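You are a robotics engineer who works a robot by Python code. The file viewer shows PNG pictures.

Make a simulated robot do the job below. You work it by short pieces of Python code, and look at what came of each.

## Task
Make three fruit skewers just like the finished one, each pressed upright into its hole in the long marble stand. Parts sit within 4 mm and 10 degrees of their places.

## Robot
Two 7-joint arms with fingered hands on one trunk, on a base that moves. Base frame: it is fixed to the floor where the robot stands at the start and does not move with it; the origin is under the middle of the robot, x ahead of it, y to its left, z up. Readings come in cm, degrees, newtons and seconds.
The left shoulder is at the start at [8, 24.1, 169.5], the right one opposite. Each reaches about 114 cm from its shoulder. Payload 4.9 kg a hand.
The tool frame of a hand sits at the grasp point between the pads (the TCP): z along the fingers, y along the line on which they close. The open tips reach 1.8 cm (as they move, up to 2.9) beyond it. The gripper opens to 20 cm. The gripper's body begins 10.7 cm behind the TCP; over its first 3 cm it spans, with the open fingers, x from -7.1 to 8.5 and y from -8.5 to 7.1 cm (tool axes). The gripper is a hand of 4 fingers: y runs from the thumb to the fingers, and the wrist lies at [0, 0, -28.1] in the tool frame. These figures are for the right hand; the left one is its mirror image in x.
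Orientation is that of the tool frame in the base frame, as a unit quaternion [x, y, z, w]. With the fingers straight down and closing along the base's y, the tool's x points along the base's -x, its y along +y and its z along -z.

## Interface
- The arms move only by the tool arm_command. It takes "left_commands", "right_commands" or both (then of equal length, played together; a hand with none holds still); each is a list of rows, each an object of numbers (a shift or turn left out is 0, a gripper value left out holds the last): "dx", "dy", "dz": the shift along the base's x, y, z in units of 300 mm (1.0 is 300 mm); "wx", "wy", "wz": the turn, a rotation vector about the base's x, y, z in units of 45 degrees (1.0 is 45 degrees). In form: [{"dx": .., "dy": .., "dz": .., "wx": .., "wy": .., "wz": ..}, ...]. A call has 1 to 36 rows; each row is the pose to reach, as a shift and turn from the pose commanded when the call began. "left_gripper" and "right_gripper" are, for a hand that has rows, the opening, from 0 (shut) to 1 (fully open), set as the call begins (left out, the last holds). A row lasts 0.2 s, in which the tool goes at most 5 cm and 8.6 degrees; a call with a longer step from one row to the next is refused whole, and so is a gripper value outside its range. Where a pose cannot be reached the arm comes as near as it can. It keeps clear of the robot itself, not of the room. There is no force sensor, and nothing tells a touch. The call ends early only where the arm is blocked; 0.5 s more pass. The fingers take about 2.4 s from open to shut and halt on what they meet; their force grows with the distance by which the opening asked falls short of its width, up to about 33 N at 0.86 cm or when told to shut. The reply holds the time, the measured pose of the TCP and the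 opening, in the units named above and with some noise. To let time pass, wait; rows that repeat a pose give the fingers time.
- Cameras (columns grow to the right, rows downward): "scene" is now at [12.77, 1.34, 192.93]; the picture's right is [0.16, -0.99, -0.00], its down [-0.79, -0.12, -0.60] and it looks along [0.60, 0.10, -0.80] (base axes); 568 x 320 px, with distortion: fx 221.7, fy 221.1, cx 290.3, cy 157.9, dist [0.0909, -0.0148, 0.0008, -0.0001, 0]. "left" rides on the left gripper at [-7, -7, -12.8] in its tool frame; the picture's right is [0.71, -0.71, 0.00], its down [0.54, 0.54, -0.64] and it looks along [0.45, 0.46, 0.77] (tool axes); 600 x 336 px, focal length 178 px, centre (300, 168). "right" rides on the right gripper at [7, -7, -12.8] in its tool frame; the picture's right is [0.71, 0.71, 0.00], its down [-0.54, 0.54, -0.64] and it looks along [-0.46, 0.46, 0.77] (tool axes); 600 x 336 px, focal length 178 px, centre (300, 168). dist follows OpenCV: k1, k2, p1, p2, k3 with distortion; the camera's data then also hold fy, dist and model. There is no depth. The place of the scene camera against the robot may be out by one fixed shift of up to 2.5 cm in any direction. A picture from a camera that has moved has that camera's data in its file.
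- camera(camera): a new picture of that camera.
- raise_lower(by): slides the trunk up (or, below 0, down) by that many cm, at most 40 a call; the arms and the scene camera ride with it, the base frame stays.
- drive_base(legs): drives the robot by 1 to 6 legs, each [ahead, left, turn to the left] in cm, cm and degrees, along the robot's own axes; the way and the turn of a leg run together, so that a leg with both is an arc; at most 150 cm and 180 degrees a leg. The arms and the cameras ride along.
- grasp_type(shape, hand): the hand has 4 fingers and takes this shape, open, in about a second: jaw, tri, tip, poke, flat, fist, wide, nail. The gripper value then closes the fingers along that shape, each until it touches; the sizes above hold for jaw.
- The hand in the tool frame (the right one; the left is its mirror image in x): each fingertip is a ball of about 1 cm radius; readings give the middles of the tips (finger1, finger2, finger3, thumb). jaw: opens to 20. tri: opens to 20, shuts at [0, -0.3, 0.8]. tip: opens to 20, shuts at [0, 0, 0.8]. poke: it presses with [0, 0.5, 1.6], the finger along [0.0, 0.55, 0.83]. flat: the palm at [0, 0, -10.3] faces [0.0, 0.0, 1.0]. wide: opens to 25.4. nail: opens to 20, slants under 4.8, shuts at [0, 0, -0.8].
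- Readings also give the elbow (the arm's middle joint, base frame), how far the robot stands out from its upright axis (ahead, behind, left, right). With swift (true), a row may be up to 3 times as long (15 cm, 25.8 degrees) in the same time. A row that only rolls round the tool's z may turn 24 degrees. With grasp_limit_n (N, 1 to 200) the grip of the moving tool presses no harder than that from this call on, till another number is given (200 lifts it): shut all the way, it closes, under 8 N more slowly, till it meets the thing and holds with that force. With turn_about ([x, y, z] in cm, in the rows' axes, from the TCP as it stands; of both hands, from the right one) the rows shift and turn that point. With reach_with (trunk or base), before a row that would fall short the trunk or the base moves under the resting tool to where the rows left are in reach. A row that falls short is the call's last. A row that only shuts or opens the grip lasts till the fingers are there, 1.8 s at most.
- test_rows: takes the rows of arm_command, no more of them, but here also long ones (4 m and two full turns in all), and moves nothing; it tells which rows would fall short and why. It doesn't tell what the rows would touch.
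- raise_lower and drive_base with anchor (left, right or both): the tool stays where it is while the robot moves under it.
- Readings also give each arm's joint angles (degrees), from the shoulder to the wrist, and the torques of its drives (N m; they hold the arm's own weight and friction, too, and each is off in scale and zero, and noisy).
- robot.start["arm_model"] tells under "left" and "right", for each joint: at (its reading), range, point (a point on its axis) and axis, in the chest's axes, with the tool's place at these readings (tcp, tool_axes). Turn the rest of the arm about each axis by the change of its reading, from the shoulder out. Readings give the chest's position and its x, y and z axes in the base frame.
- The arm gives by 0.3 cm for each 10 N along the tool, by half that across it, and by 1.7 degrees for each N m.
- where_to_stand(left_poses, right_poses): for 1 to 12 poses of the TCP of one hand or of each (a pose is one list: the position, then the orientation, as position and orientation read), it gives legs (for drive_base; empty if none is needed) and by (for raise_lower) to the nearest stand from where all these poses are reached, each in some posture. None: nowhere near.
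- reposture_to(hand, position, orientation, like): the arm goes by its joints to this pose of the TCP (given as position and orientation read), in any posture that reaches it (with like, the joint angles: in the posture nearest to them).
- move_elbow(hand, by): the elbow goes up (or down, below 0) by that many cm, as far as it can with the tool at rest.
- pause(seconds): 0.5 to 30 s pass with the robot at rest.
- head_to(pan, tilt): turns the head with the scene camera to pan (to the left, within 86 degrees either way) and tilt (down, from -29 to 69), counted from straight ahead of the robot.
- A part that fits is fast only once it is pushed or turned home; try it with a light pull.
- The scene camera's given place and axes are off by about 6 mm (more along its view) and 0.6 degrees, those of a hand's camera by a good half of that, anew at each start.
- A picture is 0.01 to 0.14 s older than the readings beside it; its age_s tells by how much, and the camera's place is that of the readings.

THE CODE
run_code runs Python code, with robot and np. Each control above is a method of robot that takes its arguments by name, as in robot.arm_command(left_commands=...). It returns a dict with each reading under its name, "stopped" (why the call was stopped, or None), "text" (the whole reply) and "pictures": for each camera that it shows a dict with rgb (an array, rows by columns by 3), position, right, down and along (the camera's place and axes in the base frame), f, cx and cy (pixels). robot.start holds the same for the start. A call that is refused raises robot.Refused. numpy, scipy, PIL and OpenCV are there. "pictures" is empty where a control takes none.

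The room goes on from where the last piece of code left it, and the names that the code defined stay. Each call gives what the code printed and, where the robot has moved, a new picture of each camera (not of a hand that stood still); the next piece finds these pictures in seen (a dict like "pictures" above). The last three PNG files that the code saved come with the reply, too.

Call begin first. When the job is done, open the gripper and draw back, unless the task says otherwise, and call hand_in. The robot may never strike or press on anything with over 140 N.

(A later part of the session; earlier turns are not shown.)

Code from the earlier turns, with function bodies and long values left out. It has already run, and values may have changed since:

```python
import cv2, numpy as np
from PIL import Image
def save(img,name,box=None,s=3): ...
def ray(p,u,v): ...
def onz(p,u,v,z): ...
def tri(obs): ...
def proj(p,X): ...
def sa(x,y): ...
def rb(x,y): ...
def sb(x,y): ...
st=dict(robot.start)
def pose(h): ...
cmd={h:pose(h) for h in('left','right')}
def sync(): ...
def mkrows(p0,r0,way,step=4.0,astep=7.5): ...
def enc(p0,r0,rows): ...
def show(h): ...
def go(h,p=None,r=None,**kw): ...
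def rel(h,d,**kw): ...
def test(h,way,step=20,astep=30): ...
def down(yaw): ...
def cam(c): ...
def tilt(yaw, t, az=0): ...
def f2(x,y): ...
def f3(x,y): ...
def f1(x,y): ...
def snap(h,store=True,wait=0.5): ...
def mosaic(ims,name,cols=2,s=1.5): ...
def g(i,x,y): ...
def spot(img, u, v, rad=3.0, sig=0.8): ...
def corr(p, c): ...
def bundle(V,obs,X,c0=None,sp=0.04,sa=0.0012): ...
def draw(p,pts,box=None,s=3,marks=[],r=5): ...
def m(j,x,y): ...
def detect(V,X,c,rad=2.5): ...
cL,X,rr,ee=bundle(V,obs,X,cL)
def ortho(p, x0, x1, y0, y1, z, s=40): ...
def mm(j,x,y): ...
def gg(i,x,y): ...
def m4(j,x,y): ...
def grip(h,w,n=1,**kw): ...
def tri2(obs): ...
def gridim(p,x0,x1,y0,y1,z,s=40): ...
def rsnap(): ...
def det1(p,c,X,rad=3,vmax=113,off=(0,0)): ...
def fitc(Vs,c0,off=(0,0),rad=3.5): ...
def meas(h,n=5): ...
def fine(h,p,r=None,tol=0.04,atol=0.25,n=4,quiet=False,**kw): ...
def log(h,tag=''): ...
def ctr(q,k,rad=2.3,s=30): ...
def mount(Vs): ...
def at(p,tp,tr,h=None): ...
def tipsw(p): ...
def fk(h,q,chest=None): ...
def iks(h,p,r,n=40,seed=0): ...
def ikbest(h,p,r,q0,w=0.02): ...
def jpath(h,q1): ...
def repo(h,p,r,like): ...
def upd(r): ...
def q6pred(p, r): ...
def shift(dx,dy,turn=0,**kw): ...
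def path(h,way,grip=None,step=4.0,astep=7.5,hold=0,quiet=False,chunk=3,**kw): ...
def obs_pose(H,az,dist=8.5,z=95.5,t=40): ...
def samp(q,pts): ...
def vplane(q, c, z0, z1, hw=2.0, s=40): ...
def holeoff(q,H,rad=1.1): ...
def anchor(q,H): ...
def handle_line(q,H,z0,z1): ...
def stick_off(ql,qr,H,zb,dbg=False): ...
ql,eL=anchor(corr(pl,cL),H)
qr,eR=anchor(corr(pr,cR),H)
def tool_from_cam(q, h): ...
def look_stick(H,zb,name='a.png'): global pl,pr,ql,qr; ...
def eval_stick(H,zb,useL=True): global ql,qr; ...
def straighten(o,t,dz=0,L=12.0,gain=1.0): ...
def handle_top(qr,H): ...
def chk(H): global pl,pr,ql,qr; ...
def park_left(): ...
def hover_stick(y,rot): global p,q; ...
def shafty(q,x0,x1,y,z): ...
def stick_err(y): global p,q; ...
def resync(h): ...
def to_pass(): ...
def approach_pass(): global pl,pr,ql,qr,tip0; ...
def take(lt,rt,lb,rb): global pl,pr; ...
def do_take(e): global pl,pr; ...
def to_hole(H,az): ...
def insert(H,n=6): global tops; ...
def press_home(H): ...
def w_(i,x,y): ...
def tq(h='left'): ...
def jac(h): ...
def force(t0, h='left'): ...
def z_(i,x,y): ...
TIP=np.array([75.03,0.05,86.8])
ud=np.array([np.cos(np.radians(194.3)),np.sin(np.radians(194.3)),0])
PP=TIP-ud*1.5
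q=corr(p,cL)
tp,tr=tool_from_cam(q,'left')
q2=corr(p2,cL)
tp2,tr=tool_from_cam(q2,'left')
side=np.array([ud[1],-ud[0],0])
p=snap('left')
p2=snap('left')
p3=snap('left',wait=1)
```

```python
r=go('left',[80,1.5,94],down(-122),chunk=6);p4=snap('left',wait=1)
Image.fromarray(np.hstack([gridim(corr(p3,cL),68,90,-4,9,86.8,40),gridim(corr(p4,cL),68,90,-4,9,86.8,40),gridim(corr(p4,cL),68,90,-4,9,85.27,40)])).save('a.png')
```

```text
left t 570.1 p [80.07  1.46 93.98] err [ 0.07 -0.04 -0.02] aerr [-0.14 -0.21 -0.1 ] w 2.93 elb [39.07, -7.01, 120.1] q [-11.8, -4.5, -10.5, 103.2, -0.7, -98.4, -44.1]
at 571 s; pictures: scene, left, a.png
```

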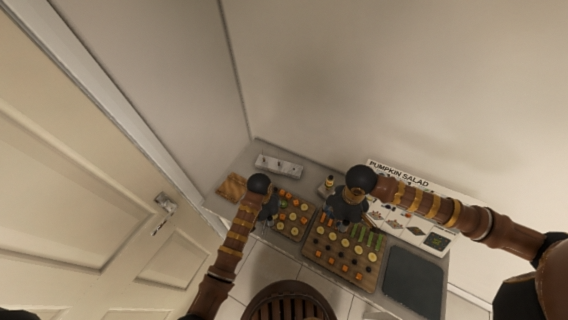

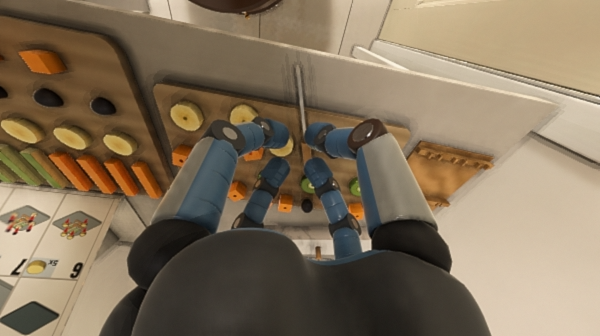

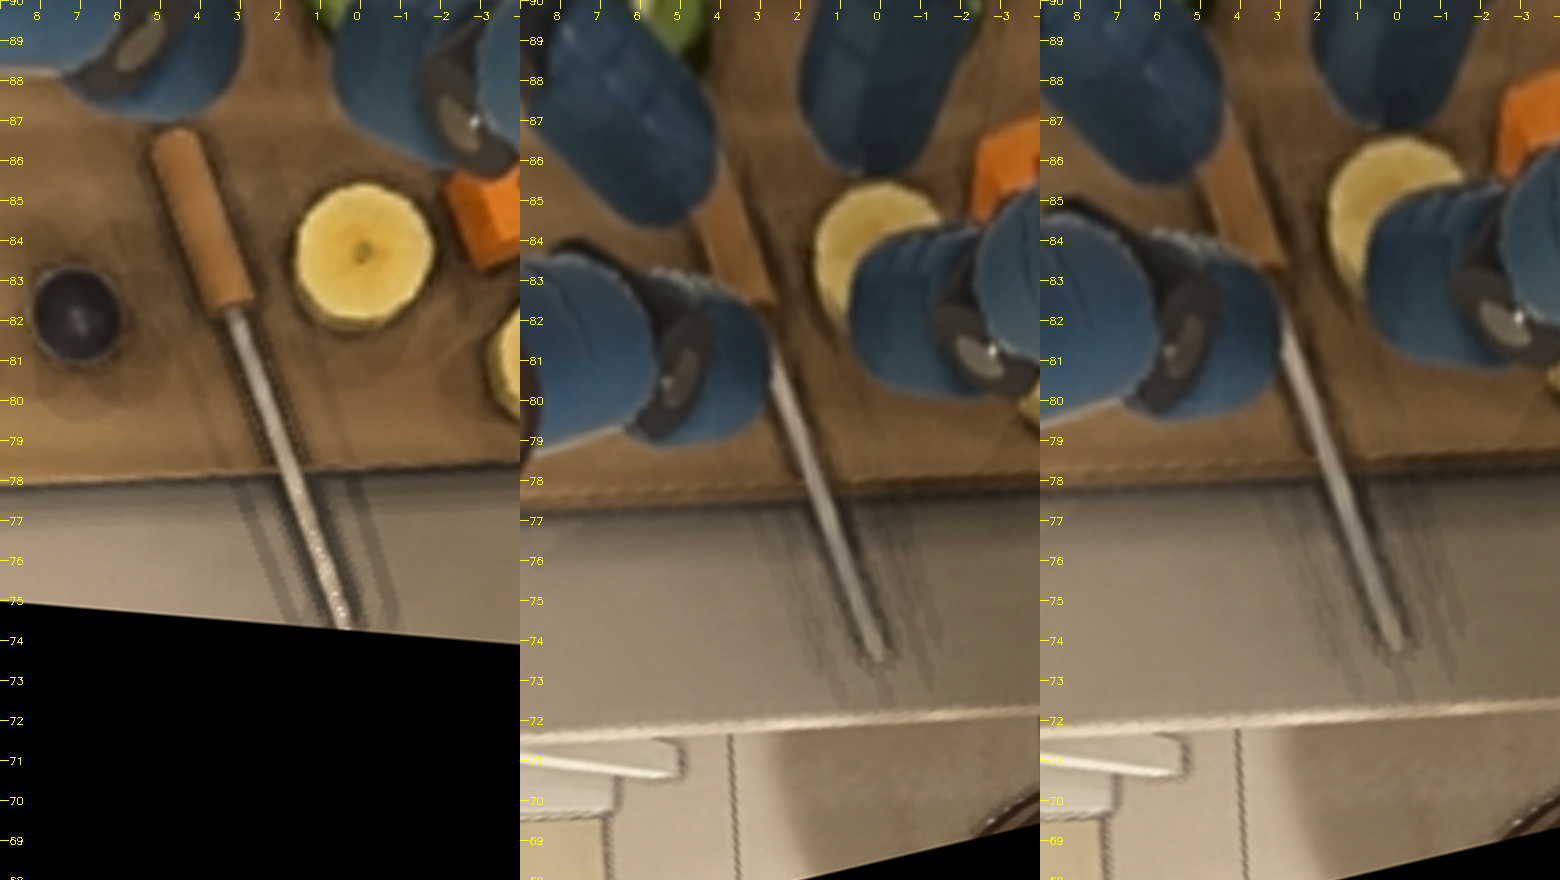

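```python
E=np.array([86.65,4.6,86.82]);TIP=np.array([73.45,0.05,86.82]);ud=(TIP-E)/np.linalg.norm(TIP-E);azs=np.degrees(np.arctan2(-ud[1],-ud[0]));print(azs)
RS=tilt(azs-135,50,azs);zt=RS.apply([0,0,1]);GP=TIP-ud*2.3
tgt=GP+[0,0,4]-zt*0.8
print(ikbest('left',tgt,RS,st['left_joint angles']).round(0),RS.apply([-7,-7,-12.8])+tgt)
r=go('left',tgt+[2,0,3],tilt(azs-135,25,azs),grip=2.4/20)
r=go('left',tgt,RS)
p=snap('left',wait=1);q=corr(p,cL)
Image.fromarray(draw(q,[TIP,GP,E],(230,80,370,220),6)).save('a.png');print(tipsw(p))
```

```text
19.018917293784792
[-27. -34.  -2. 107. -27. -26. -12.  17.  -9. 126.  32.   0.] [59.76 -4.67 91.98]
left t 572.8 p [77.14  0.54 93.97] err [ 0.09 -0.06 -0.36] aerr [0.03 0.28 0.07] w 2.39 elb [25.79, -12.54, 122.32] q [-11.9, -23.5, -9.8, 115.4, -6.6, -67.5, -38.9]
left t 574.6 p [75.15  0.56 91.37] err [ 0.1  -0.04  0.04] aerr [-0.17  0.32 -0.06] w 2.39 elb [17.66, -15.88, 125.82] q [-11.2, -35.3, -8.0, 107.3, -12.6, -22.7, -35.2]
[[75.35 -0.91 89.82]
 [77.22 -0.33 92.11]
 [76.21  2.56 92.07]
 [74.33  1.89 89.75]]
at 576 s; pictures: scene, left, a.png
```

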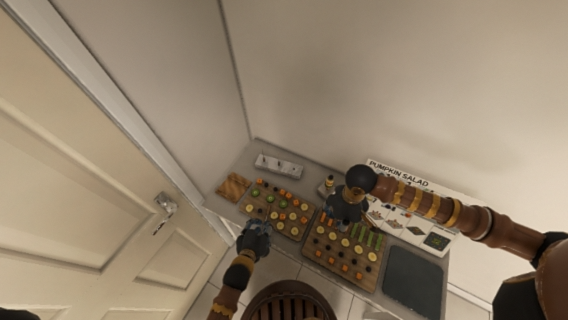

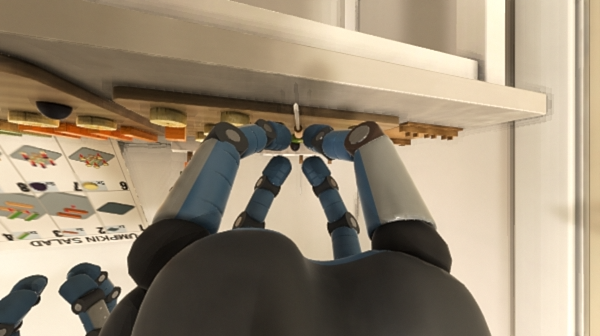

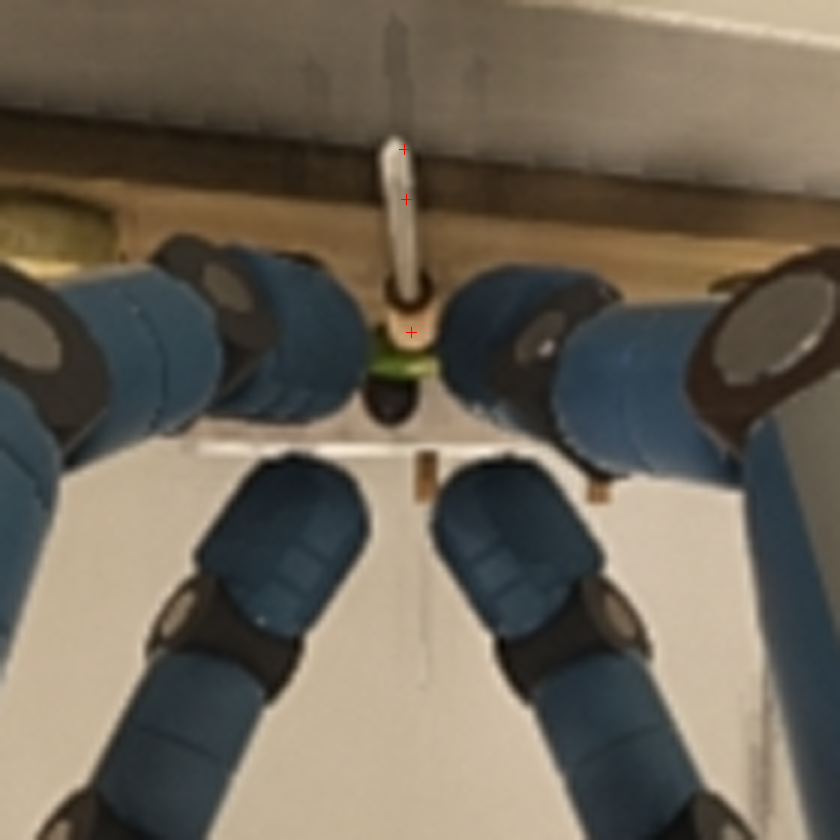

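```python
side=np.array([-np.sin(np.radians(azs)),np.cos(np.radians(azs)),0])
r=rel('left',-0.06*side+[0,0,-2.4],step=0.8,chunk=9,quiet=True);upd(robot.pause(seconds=0.5));t0=tq()
for i in range(7):
    r=rel('left',[0,0,-0.4 if i<1 else -0.2],quiet=True);F=force(t0);print(cmd['left'][0],st['left_position'],F)
    if F[2]>2.5: break
p=snap('left');q=corr(p,cL);print(tipsw(p))
Image.fromarray(draw(q,[TIP,GP,E],(230,90,370,210),6)).save('a.png')
```

```text
[75.06  0.54 88.53] [75.19, 0.54, 88.66] [-0.6  -0.13  0.33]
[75.06  0.54 88.33] [75.12, 0.54, 88.42] [ 0.49  0.24 -1.28]
[75.06  0.54 88.13] [75.04, 0.61, 88.07] [-1.96 -0.2   1.06]
[75.06  0.54 87.93] [75.15, 0.62, 87.87] [-0.25  0.01 -0.26]
[75.06  0.54 87.73] [75.14, 0.69, 87.83] [-0.69 -0.17  1.02]
[75.06  0.54 87.53] [75.01, 0.71, 87.6] [-1.44  0.23  4.43]
[[75.2  -0.83 85.94]
 [77.05 -0.25 88.24]
 [76.05  2.63 88.19]
 [74.14  1.97 85.95]]
at 581 s; pictures: scene, left, a.png
```

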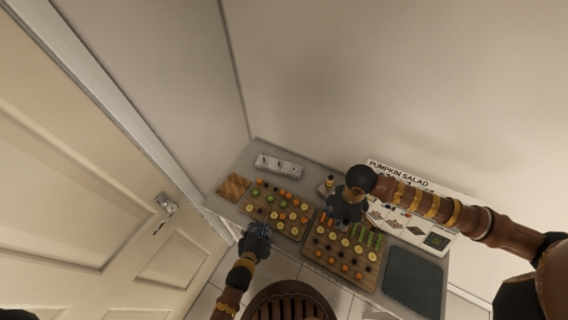

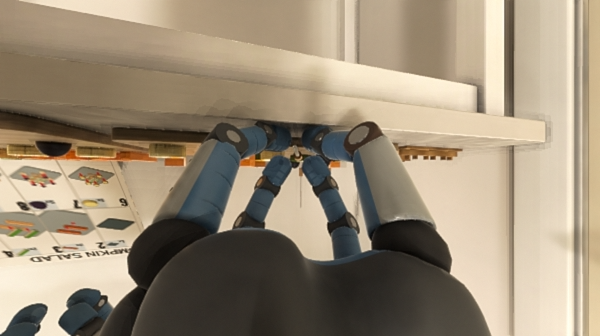

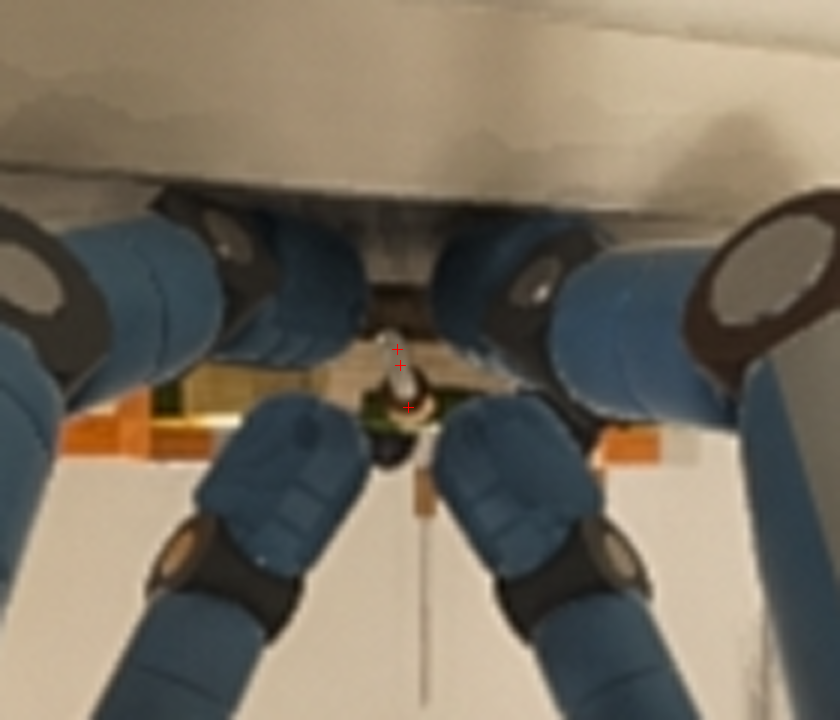

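```python
r=rel('left',-0.1*side+[0,0,0.12],quiet=True)
grip('left',0,6,grasp_limit_n=6);p=snap('left');print(p['w'],p['tips'],force(t0));i1=p['rgb']
def arc(th,lift=0):
    c=E+np.array([0,0,lift])+11.65*(np.cos(np.radians(th))*ud+np.sin(np.radians(th))*np.array([0,0,1.]))
    rot=tilt(azs-135,90-max(40,th),azs);return c-rot.apply([0,0,0.8]),rot
print(arc(0)[0],cmd['left'][0])
r=path('left',[arc(10),arc(20)],step=1.0,chunk=9);p=snap('left');print(p['w'],p['tips'])
mosaic([i[60:210,220:380] for i in (i1,p['rgb'])],'a.png',2,5)
```

```text
0.02 [[-1.17 -0.03  0.78]
 [ 0.    1.1   0.78]
 [ 1.12  0.14  0.95]
 [ 0.04 -1.02  0.87]] [-0.89  0.23  0.73]
[75.06  0.6  87.33] [75.1   0.45 87.65]
left t 584.8 p [75.82  0.88 91.34] err [0.1  0.05 0.02] aerr [-0.03  0.24  0.05] w 0.05 elb [18.2, -15.76, 125.83] q [-11.4, -34.5, -8.0, 106.9, -12.7, -23.3, -34.9]
0.09 [[-1.09 -0.04  0.8 ]
 [-0.16  1.03  0.84]
 [ 0.85  0.05  0.66]
 [-0.07 -0.9   0.84]]
at 585 s; pictures: scene, left, a.png
```

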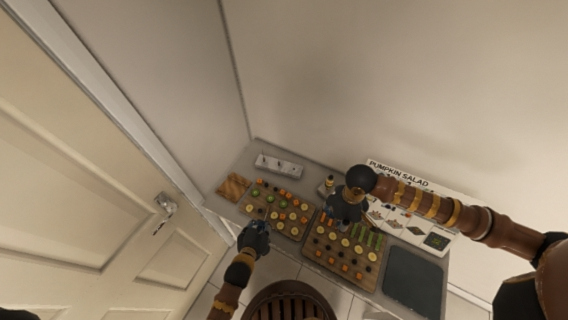

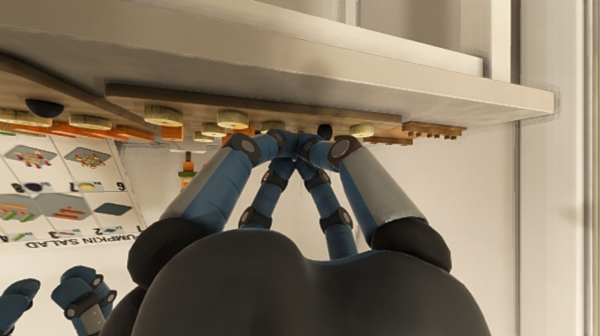

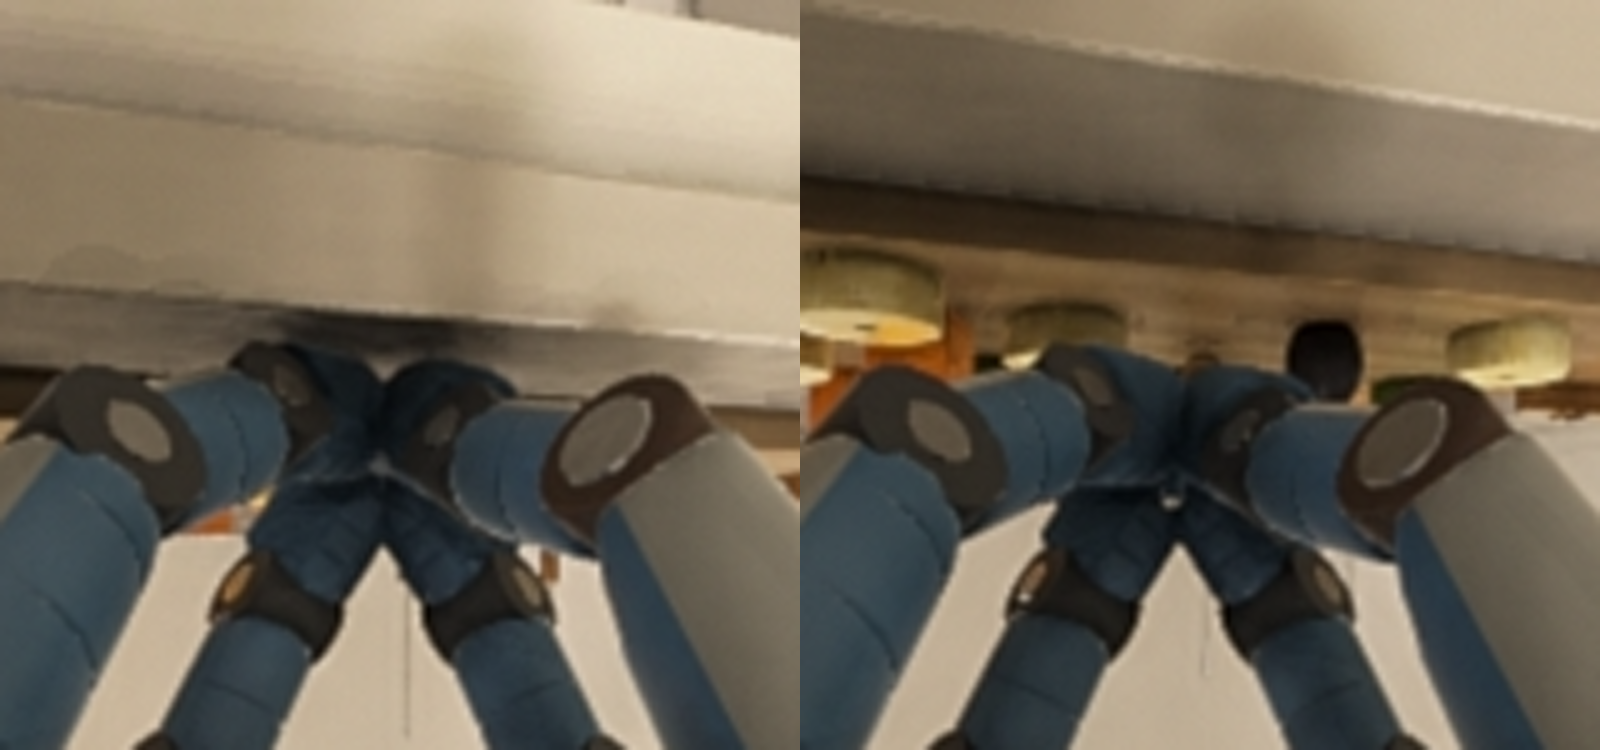

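```python
ims=[]
for ths in ([30,40],[50,60],[70,80,90]):
    r=path('left',[arc(t) for t in ths],step=1.5,astep=5,chunk=9);p=snap('left');ims.append(p['rgb'][60:210,220:380])
r=rel('left',[0,0,1.5],step=0.7,chunk=9);p=snap('left');ims.append(p['rgb'][60:210,220:380]);print(p['tips'])
mosaic(ims,'a.png',2,4)
```

```text
left t 586.6 p [77.59  1.41 94.85] err [-0.04 -0.08  0.03] aerr [ 0.12  0.06 -0.01] w 0.09 elb [18.6, -15.0, 125.33] q [-12.1, -33.7, -8.1, 111.5, -12.2, -28.4, -35.4]
left t 588.5 p [80.68  2.4  97.62] err [-0.08 -0.17  0.02] aerr [-0.24  0.   -0.06] w 0.02 elb [26.72, -11.44, 121.86] q [-13.5, -21.4, -8.1, 117.3, -5.9, -66.1, -38.8]
left t 590.8 p [86.72  4.51 99.31] err [ 0.07 -0.09  0.04] aerr [-0.22  0.13  0.15] w 0.02 elb [46.15, -4.22, 120.71] q [-12.8, 5.5, -9.0, 99.7, 1.1, -105.1, -38.0]
left t 592.2 p [ 86.68   4.66 100.8 ] err [0.03 0.06 0.03] aerr [-0.1  -0.06  0.15] w 0.02 elb [46.8, -3.92, 120.87] q [-12.7, 5.9, -9.0, 101.3, 1.1, -106.9, -37.9]
[[-1.08 -0.09  0.83]
 [ 0.04  1.1   0.81]
 [ 0.85  0.14  0.68]
 [ 0.03 -0.92  0.86]]
at 593 s; pictures: scene, left, a.png
```

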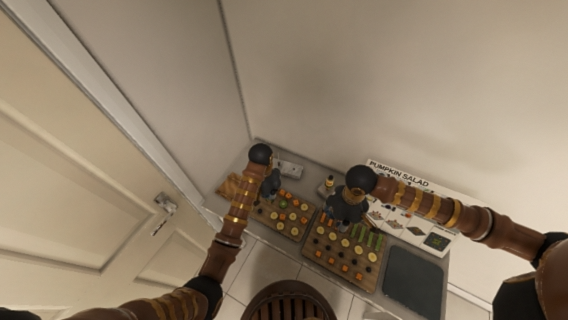

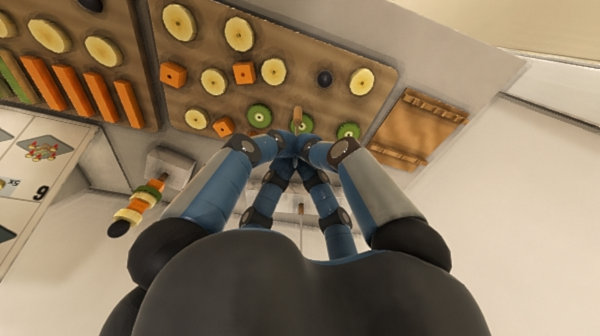

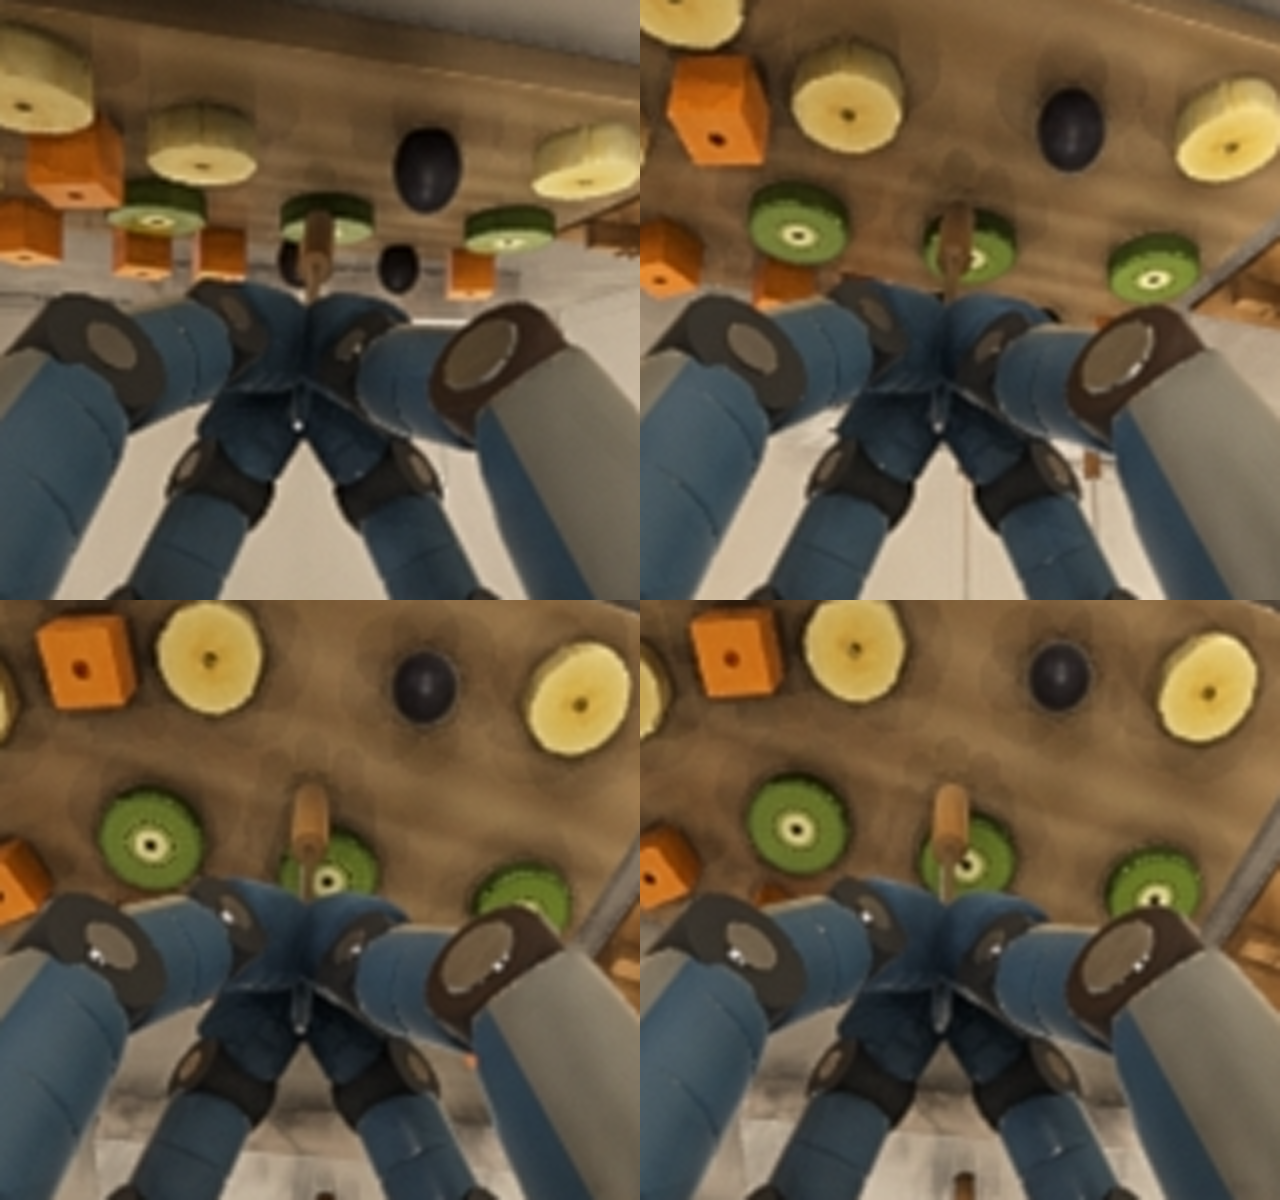

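```python
H=X['H1'];az=45
r=go('left',[88,4.6,103],step=2)
r=go('left',[H[0],H[1],103.5],down(az-225),step=2.5,astep=6,chunk=5)
op,orr=obs_pose(H,az,12,95.5)
r=path('right',[([op[0]-5,op[1]-6,102],tilt(-45+az,30,az)),(op,orr)],step=3,astep=6,grip=9/20)
REF=['H1','H1'];o,t,gp=eval_stick(H,90.9)
```

```text
left t 593.5 p [ 88.11   4.37 103.  ] err [ 0.11 -0.23  0.  ] aerr [-0.06  0.1   0.15] w 0.02 elb [48.37, -3.35, 121.1] q [-13.2, 8.2, -9.3, 101.7, 1.5, -109.7, -37.1]
left t 597.6 p [109.58   4.35 103.33] err [-0.03  0.04 -0.17] aerr [-0.11 -0.23  0.11] w 0.05 elb [67.69, 1.82, 131.54] q [-15.1, 37.5, -19.9, 59.8, 12.1, -95.1, -91.8]
right t 601.1 p [101.07  -4.44  95.49] err [-0.06 -0.27 -0.01] aerr [0.25 0.07 0.08] w 9.05 elb [83.59, -57.59, 125.52] q [75.1, 31.5, -126.1, 102.7, -6.1, -55.4, 8.1]
anch [-0.    0.05] [-0.09  0.1 ] handle off [ 0.23 -0.34] tilt [-2.03  0.18] grip off [-0.08 -0.14] gz 102.47 handle z 90.89 95.34
at 602 s; pictures: scene, right, left, a.png
```

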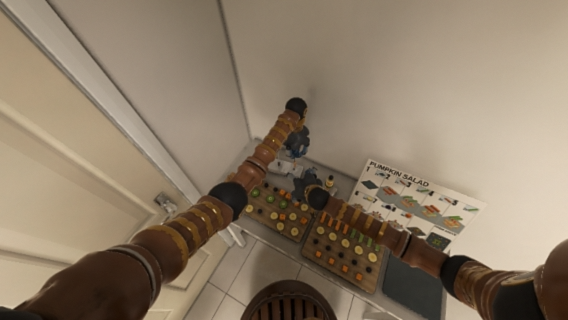

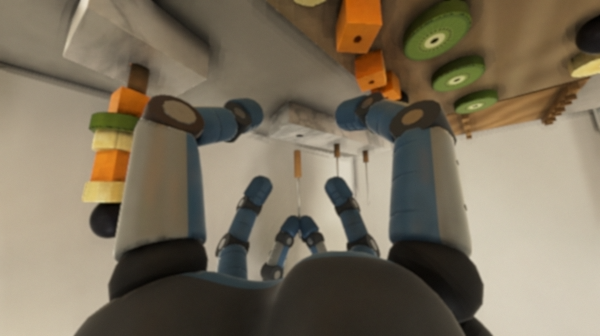

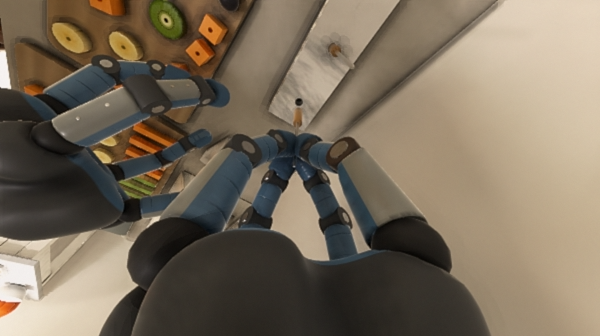

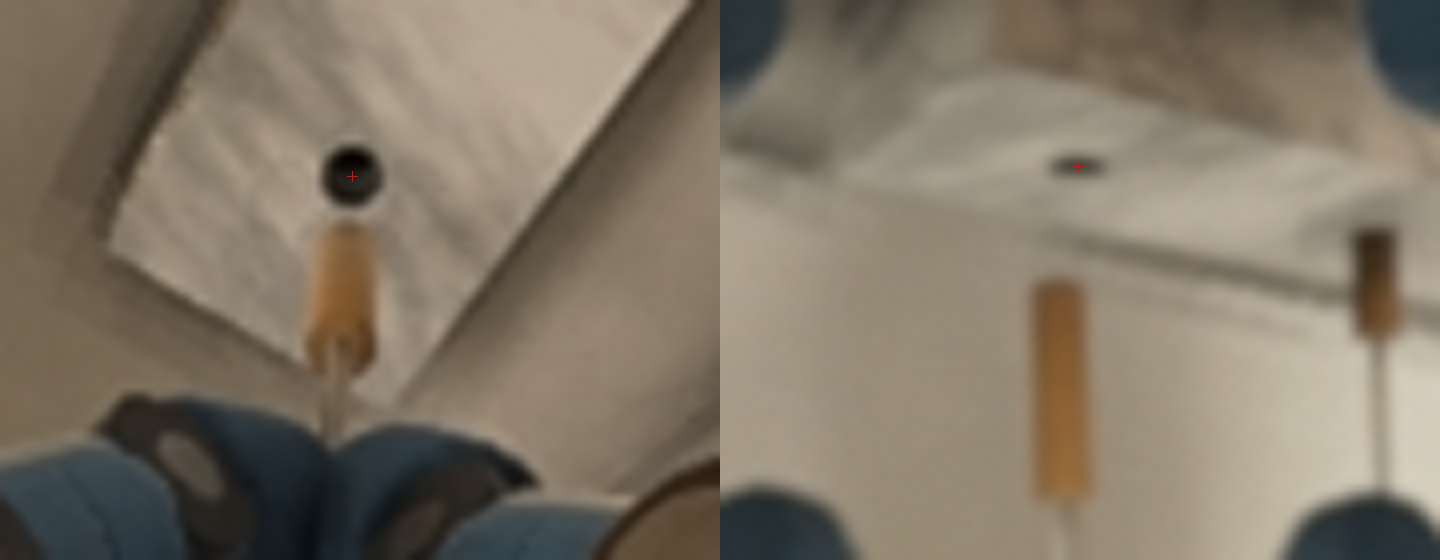

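```python
r=straighten(o,np.array([-1.8,0.7]),-0.8,L=12.4);o,t,gp=eval_stick(H,90.1)
r=rel('left',np.r_[-o*0.8,-0.7],hold=1,quiet=True);o,t,gp=eval_stick(H,89.4)
r=rel('left',np.r_[-o*0.8,-0.5],hold=1,quiet=True);o,t,gp=eval_stick(H,88.9)
```

```text
left t 602.9 p [109.63   4.55 102.58] err [-0.11  0.03 -0.13] aerr [-0.12  0.15  0.23] w 0.0 elb [68.78, 1.66, 132.83] q [-16.0, 39.6, -20.2, 55.0, 12.0, -94.5, -91.6]
anch [ 0.25 -0.12] [-0.06  0.15] handle off [-0.18 -0.16] tilt [ 0.   -0.34] grip off [-0.38  0.29] gz 101.78 handle z 90.01 94.56
anch [0.35 0.14] [-0.08  0.19] handle off [-0.18  0.06] tilt [ 0.43 -1.73] grip off [-0.3   0.17] gz 101.3 handle z 89.64 94.01
anch [0.37 0.01] [0.06 0.22] handle off [-0.07 -0.1 ] tilt [ 0.78 -0.2 ] grip off [0.   0.23] gz 100.69 handle z 89.09 93.54
at 608 s; pictures: scene, left, a.png
```

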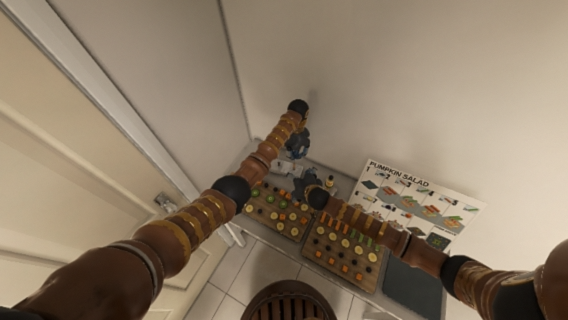

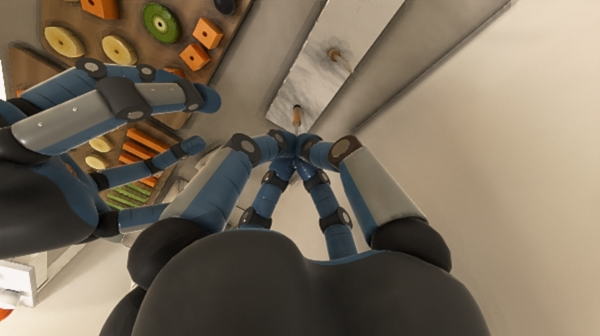

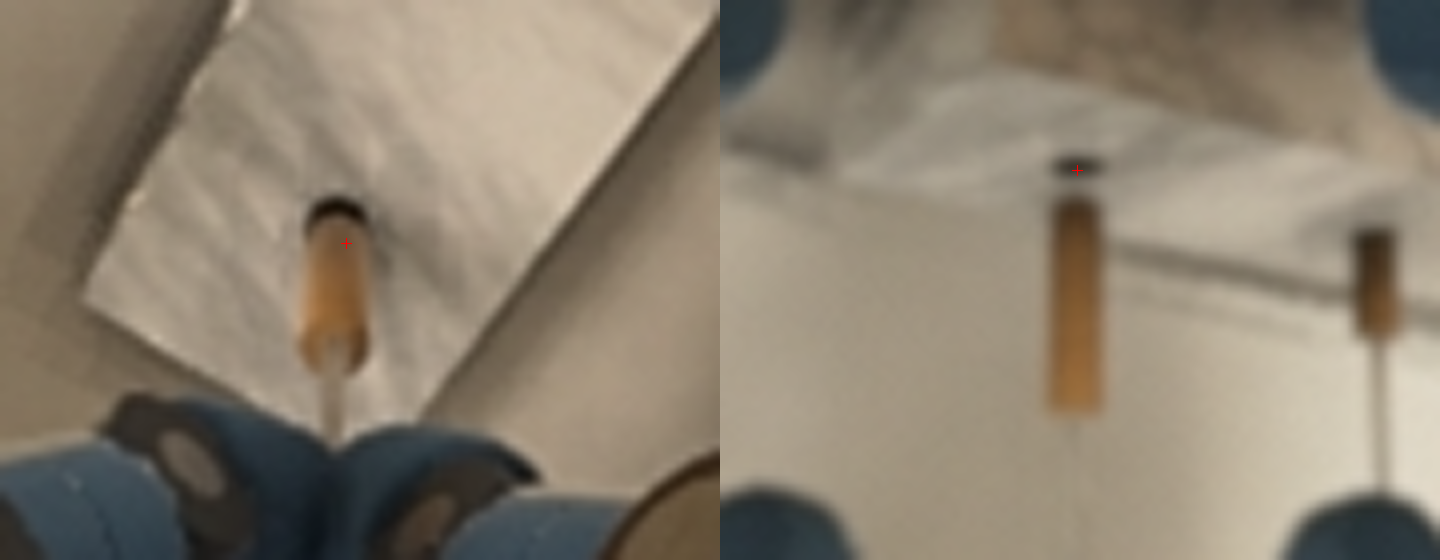

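```python
t0=tq()
for d in (0.5,0.4,0.4):
    r=rel('left',[0,0,-d],step=0.25,chunk=9,quiet=True);chk(H);F=force(t0);print(F)
    if F[2]>3: break
mosaic([draw(ql,[H],(255,80,345,170),8),draw(qr,[H],(255,115,345,205),8)],'a.png',2,1)
```

```text
tcp [109.99   4.71 101.08] cmd [110.02   4.59 101.01] handle top 93.09 tq [-0.5, 35.02, 2.35, 12.37, 0.0, -0.11, -0.12]
[0.21 0.34 0.04]
tcp [110.12   4.56 100.58] cmd [110.02   4.59 100.61] handle top 92.84 tq [0.12, 33.15, 1.98, 11.17, -0.05, -0.03, -0.05]
[ 0.04 -0.06  3.02]
at 611 s; pictures: scene, left, a.png
```

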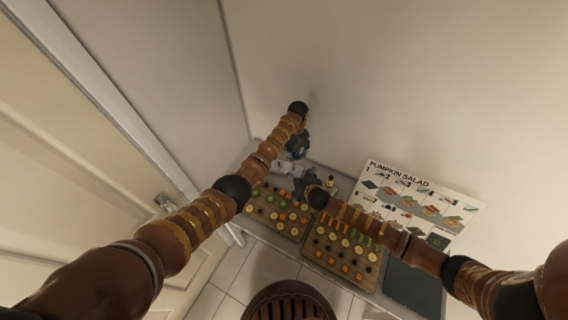

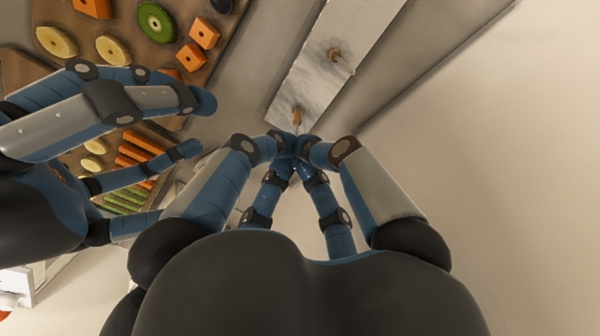

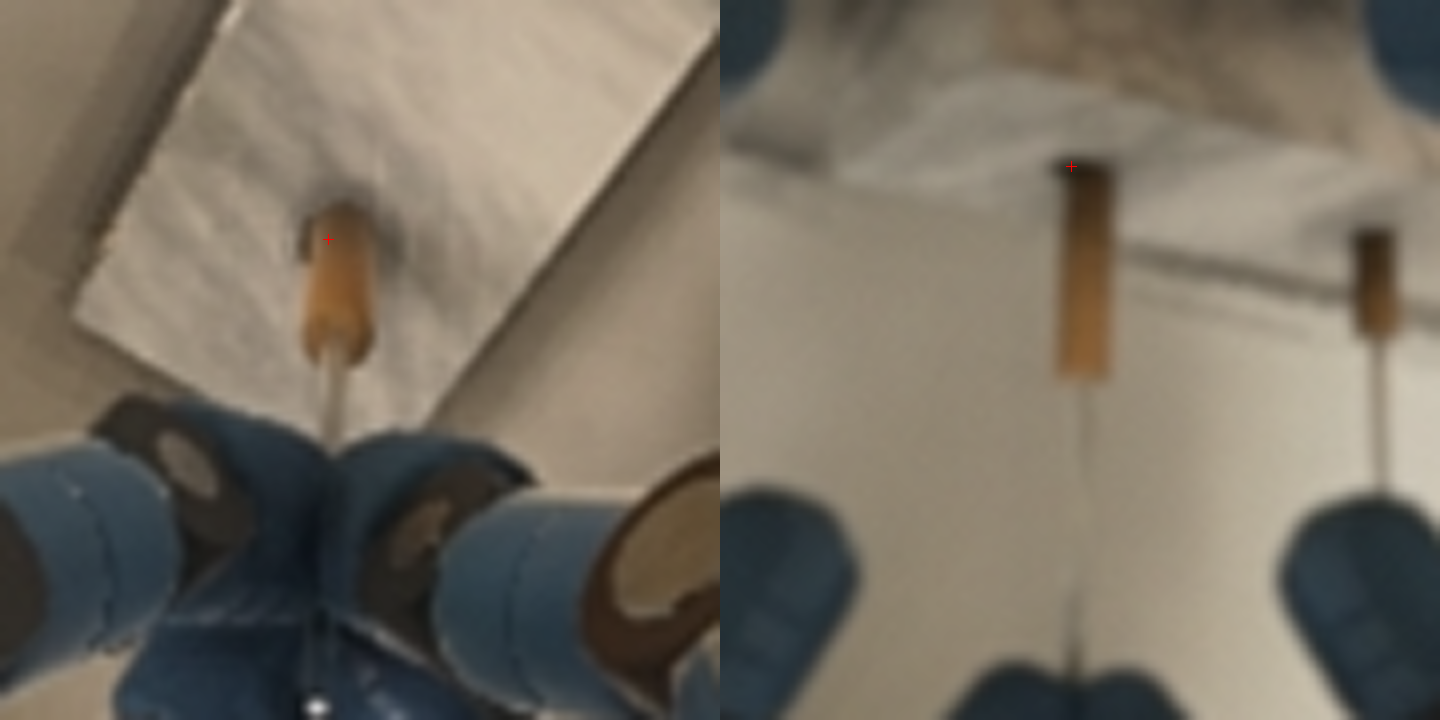

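```python
r=rel('left',[0,0,0.4],quiet=True,hold=1);r=rel('left',[0,-0.25,0],quiet=True,hold=1);chk(H);print(force(t0))
mosaic([draw(ql,[],(275,90,325,140),14),draw(qr,[],(275,120,325,170),14)],'a.png',2,1)
```

```text
tcp [109.97   4.18 100.95] cmd [110.02   4.34 101.01] handle top 92.91 tq [-0.53, 35.87, 2.21, 12.22, 0.02, -0.08, -0.06]
[ 0.08  0.36 -0.56]
at 613 s; pictures: scene, left, a.png
```

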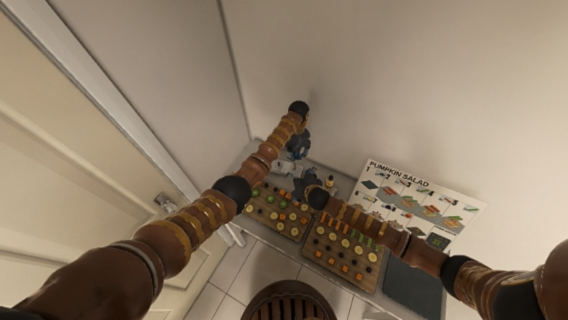

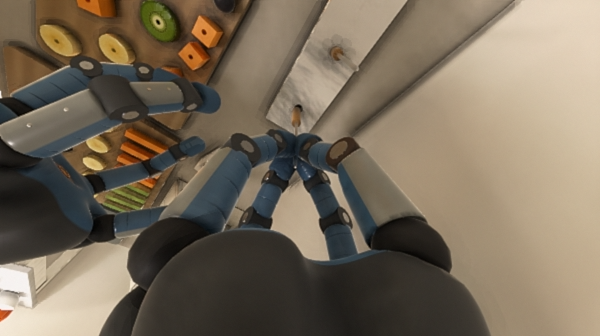

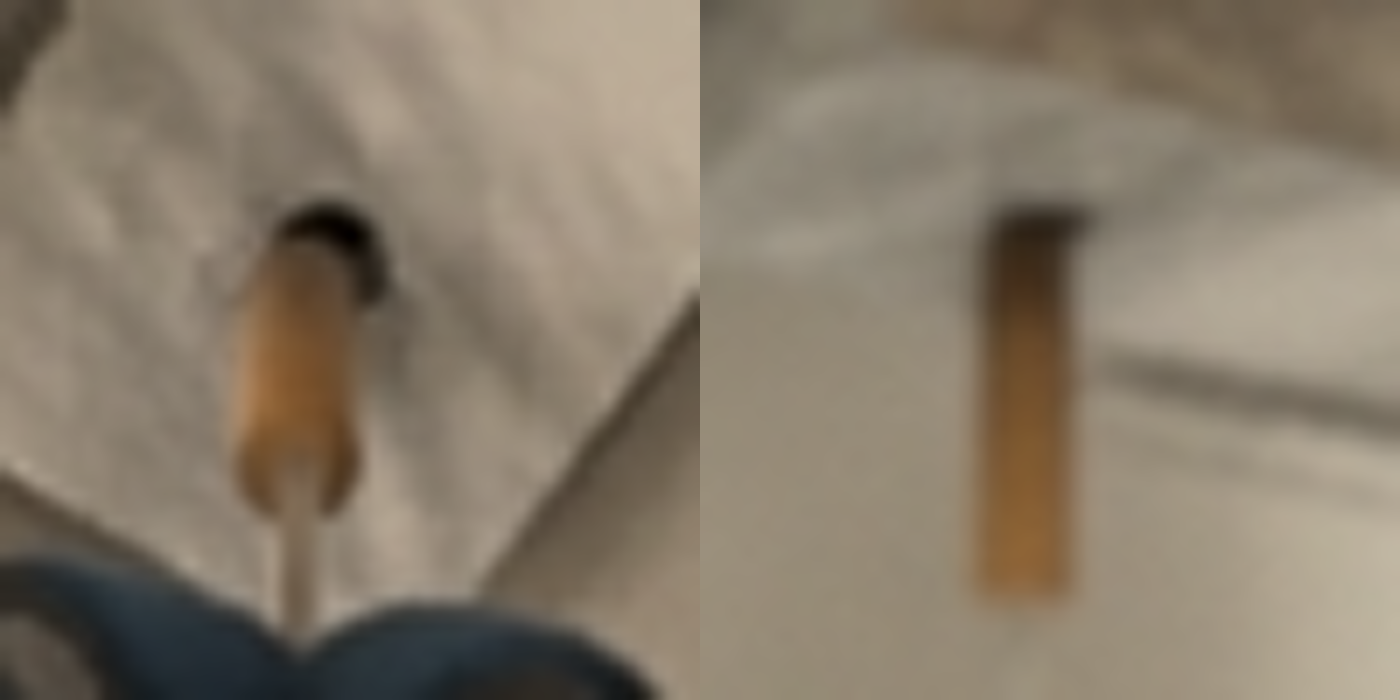

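```python
r=rel('left',[0,0,0.5],quiet=True,hold=1)
r=rel('left',[0,0,-0.45],step=0.25,chunk=9,quiet=True);chk(H);print(force(t0))
ims=[draw(ql,[],(275,90,325,140),10),draw(qr,[],(275,120,325,170),10)]
r=rel('left',[0,0,-0.45],step=0.25,chunk=9,quiet=True);chk(H);print(force(t0))
mosaic(ims+[draw(ql,[],(275,90,325,140),10),draw(qr,[],(275,120,325,170),10)],'a.png',2,1)
```

```text
tcp [109.97   4.35 101.08] cmd [110.02   4.34 101.06] handle top 93.21 tq [-0.29, 36.26, 3.11, 12.53, 0.03, -0.06, -0.12]
[ 0.01  0.19 -1.24]
tcp [110.12   4.29 100.59] cmd [110.02   4.34 100.61] handle top 92.69 tq [-0.2, 36.17, 2.61, 12.22, -0.01, -0.15, -0.04]
[ 0.33  0.12 -1.09]
at 616 s; pictures: scene, a.png
```

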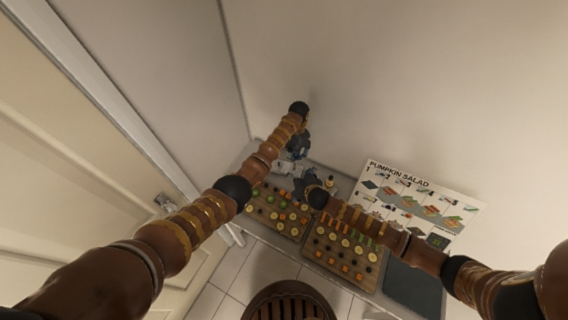

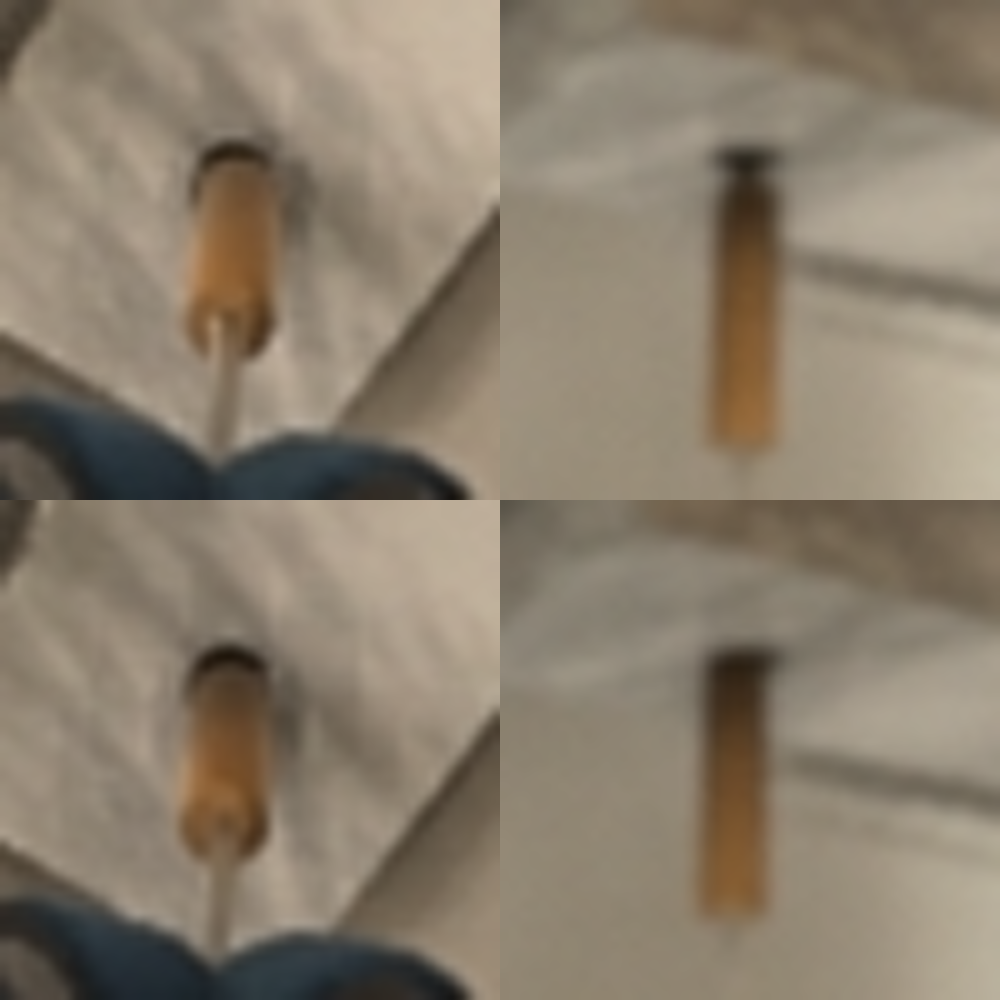

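```python
for d in ([-0.06,0.06,-0.3],[0,0,-0.35]):
    r=rel('left',d,step=0.15,chunk=9,quiet=True);chk(H);F=force(t0);print(F)
    if F[2]>3: break
mosaic([draw(ql,[],(275,90,325,140),10),draw(qr,[],(275,120,325,170),10)],'a.png',2,1)
```

```text
tcp [109.95   4.31 100.26] cmd [109.96   4.4  100.31] handle top 92.26 tq [-0.29, 35.85, 2.49, 11.89, 0.0, -0.06, -0.04]
[ 0.02  0.15 -0.27]
tcp [109.9    4.34 100.01] cmd [109.96   4.4   99.96] handle top 91.99 tq [-0.54, 35.41, 2.32, 12.0, -0.01, -0.15, 0.03]
[ 0.33  0.29 -0.17]
at 619 s; pictures: scene, left, a.png
```

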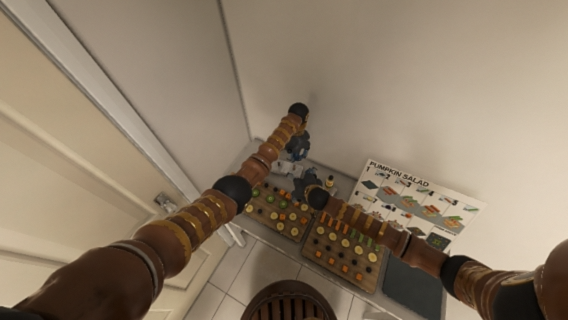

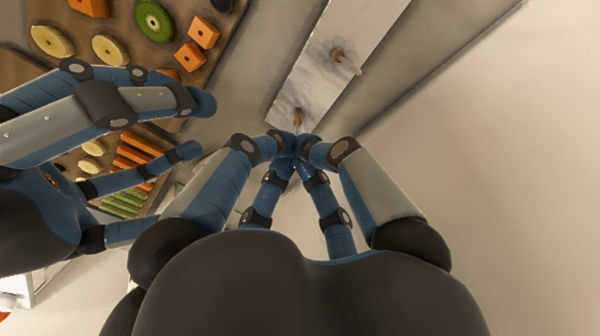

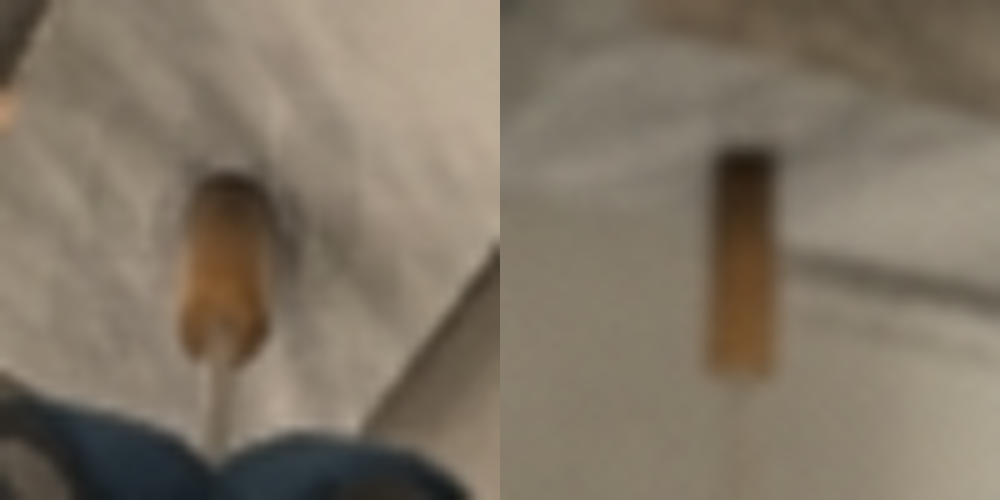

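```python
r=rel('left',[-0.2,0,-0.5],step=0.25,chunk=9,quiet=True);chk(H);print(force(t0))
for i in range(7):
    r=rel('left',[0,0,-0.3],step=0.3,chunk=9,quiet=True);chk(H);F=force(t0);print(F)
    if F[2]>8.5: break
zc=cmd['left'][0][2]
for i in range(6):
    r=rel('left',[0,0,0.3 if F[2]>5 else 0.12],quiet=True);chk(H);F=force(t0);print(F)
    if F[2]<-1.5: break
```

```text
tcp [109.9    4.38  99.59] cmd [109.76   4.4   99.46] handle top 91.51 tq [-0.35, 35.85, 2.16, 12.09, 0.01, -0.24, -0.09]
[ 0.64  0.3  -0.91]
tcp [109.74   4.38  99.16] cmd [109.76   4.4   99.16] handle top 91.21 tq [-0.15, 35.98, 1.99, 11.68, -0.02, -0.15, -0.02]
[ 0.33  0.1  -0.43]
tcp [109.73   4.5   98.85] cmd [109.76   4.4   98.86] handle top 90.94 tq [-0.33, 35.68, 2.15, 11.69, 0.05, -0.15, -0.06]
[ 0.34  0.34 -0.2 ]
tcp [109.77   4.49  98.75] cmd [109.76   4.4   98.56] handle top 90.84 tq [-1.5, 32.98, 2.04, 10.95, 0.23, -0.25, -0.08]
[0.71 1.3  2.54]
tcp [109.74   4.39  98.53] cmd [109.76   4.4   98.26] handle top 90.81 tq [-1.05, 29.8, 1.56, 9.38, 0.22, -0.06, -0.06]
[0.21 1.06 7.4 ]
tcp [109.82   4.51  98.48] cmd [109.76   4.4   97.96] handle top 90.84 tq [-0.94, 27.51, 1.45, 8.24, 0.27, 0.18, -0.06]
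[-0.55  1.05 11.17]
tcp [109.73   4.53  98.55] cmd [109.76   4.4   98.26] handle top 90.89 tq [-0.3, 29.84, 1.92, 8.94, 0.2, -0.4, -0.09]
[1.42 0.71 6.6 ]
tcp [109.81   4.58  98.67] cmd [109.76   4.4   98.56] handle top 90.84 tq [-0.85, 33.15, 2.37, 10.99, 0.27, -0.41, -0.11]
[1.3  1.15 1.8 ]
tcp [109.81   4.56  98.72] cmd [109.76   4.4   98.68] handle top 90.84 tq [-0.83, 34.57, 2.23, 12.24, 0.23, -0.66, -0.09]
[ 2.1  1.2 -1.2]
tcp [109.75   4.5   98.61] cmd [109.76   4.4   98.8 ] handle top 90.84 tq [-1.0, 35.64, 2.03, 12.62, 0.28, -0.71, -0.1]
[ 2.22  1.43 -2.65]
at 631 s; pictures: scene, left
```

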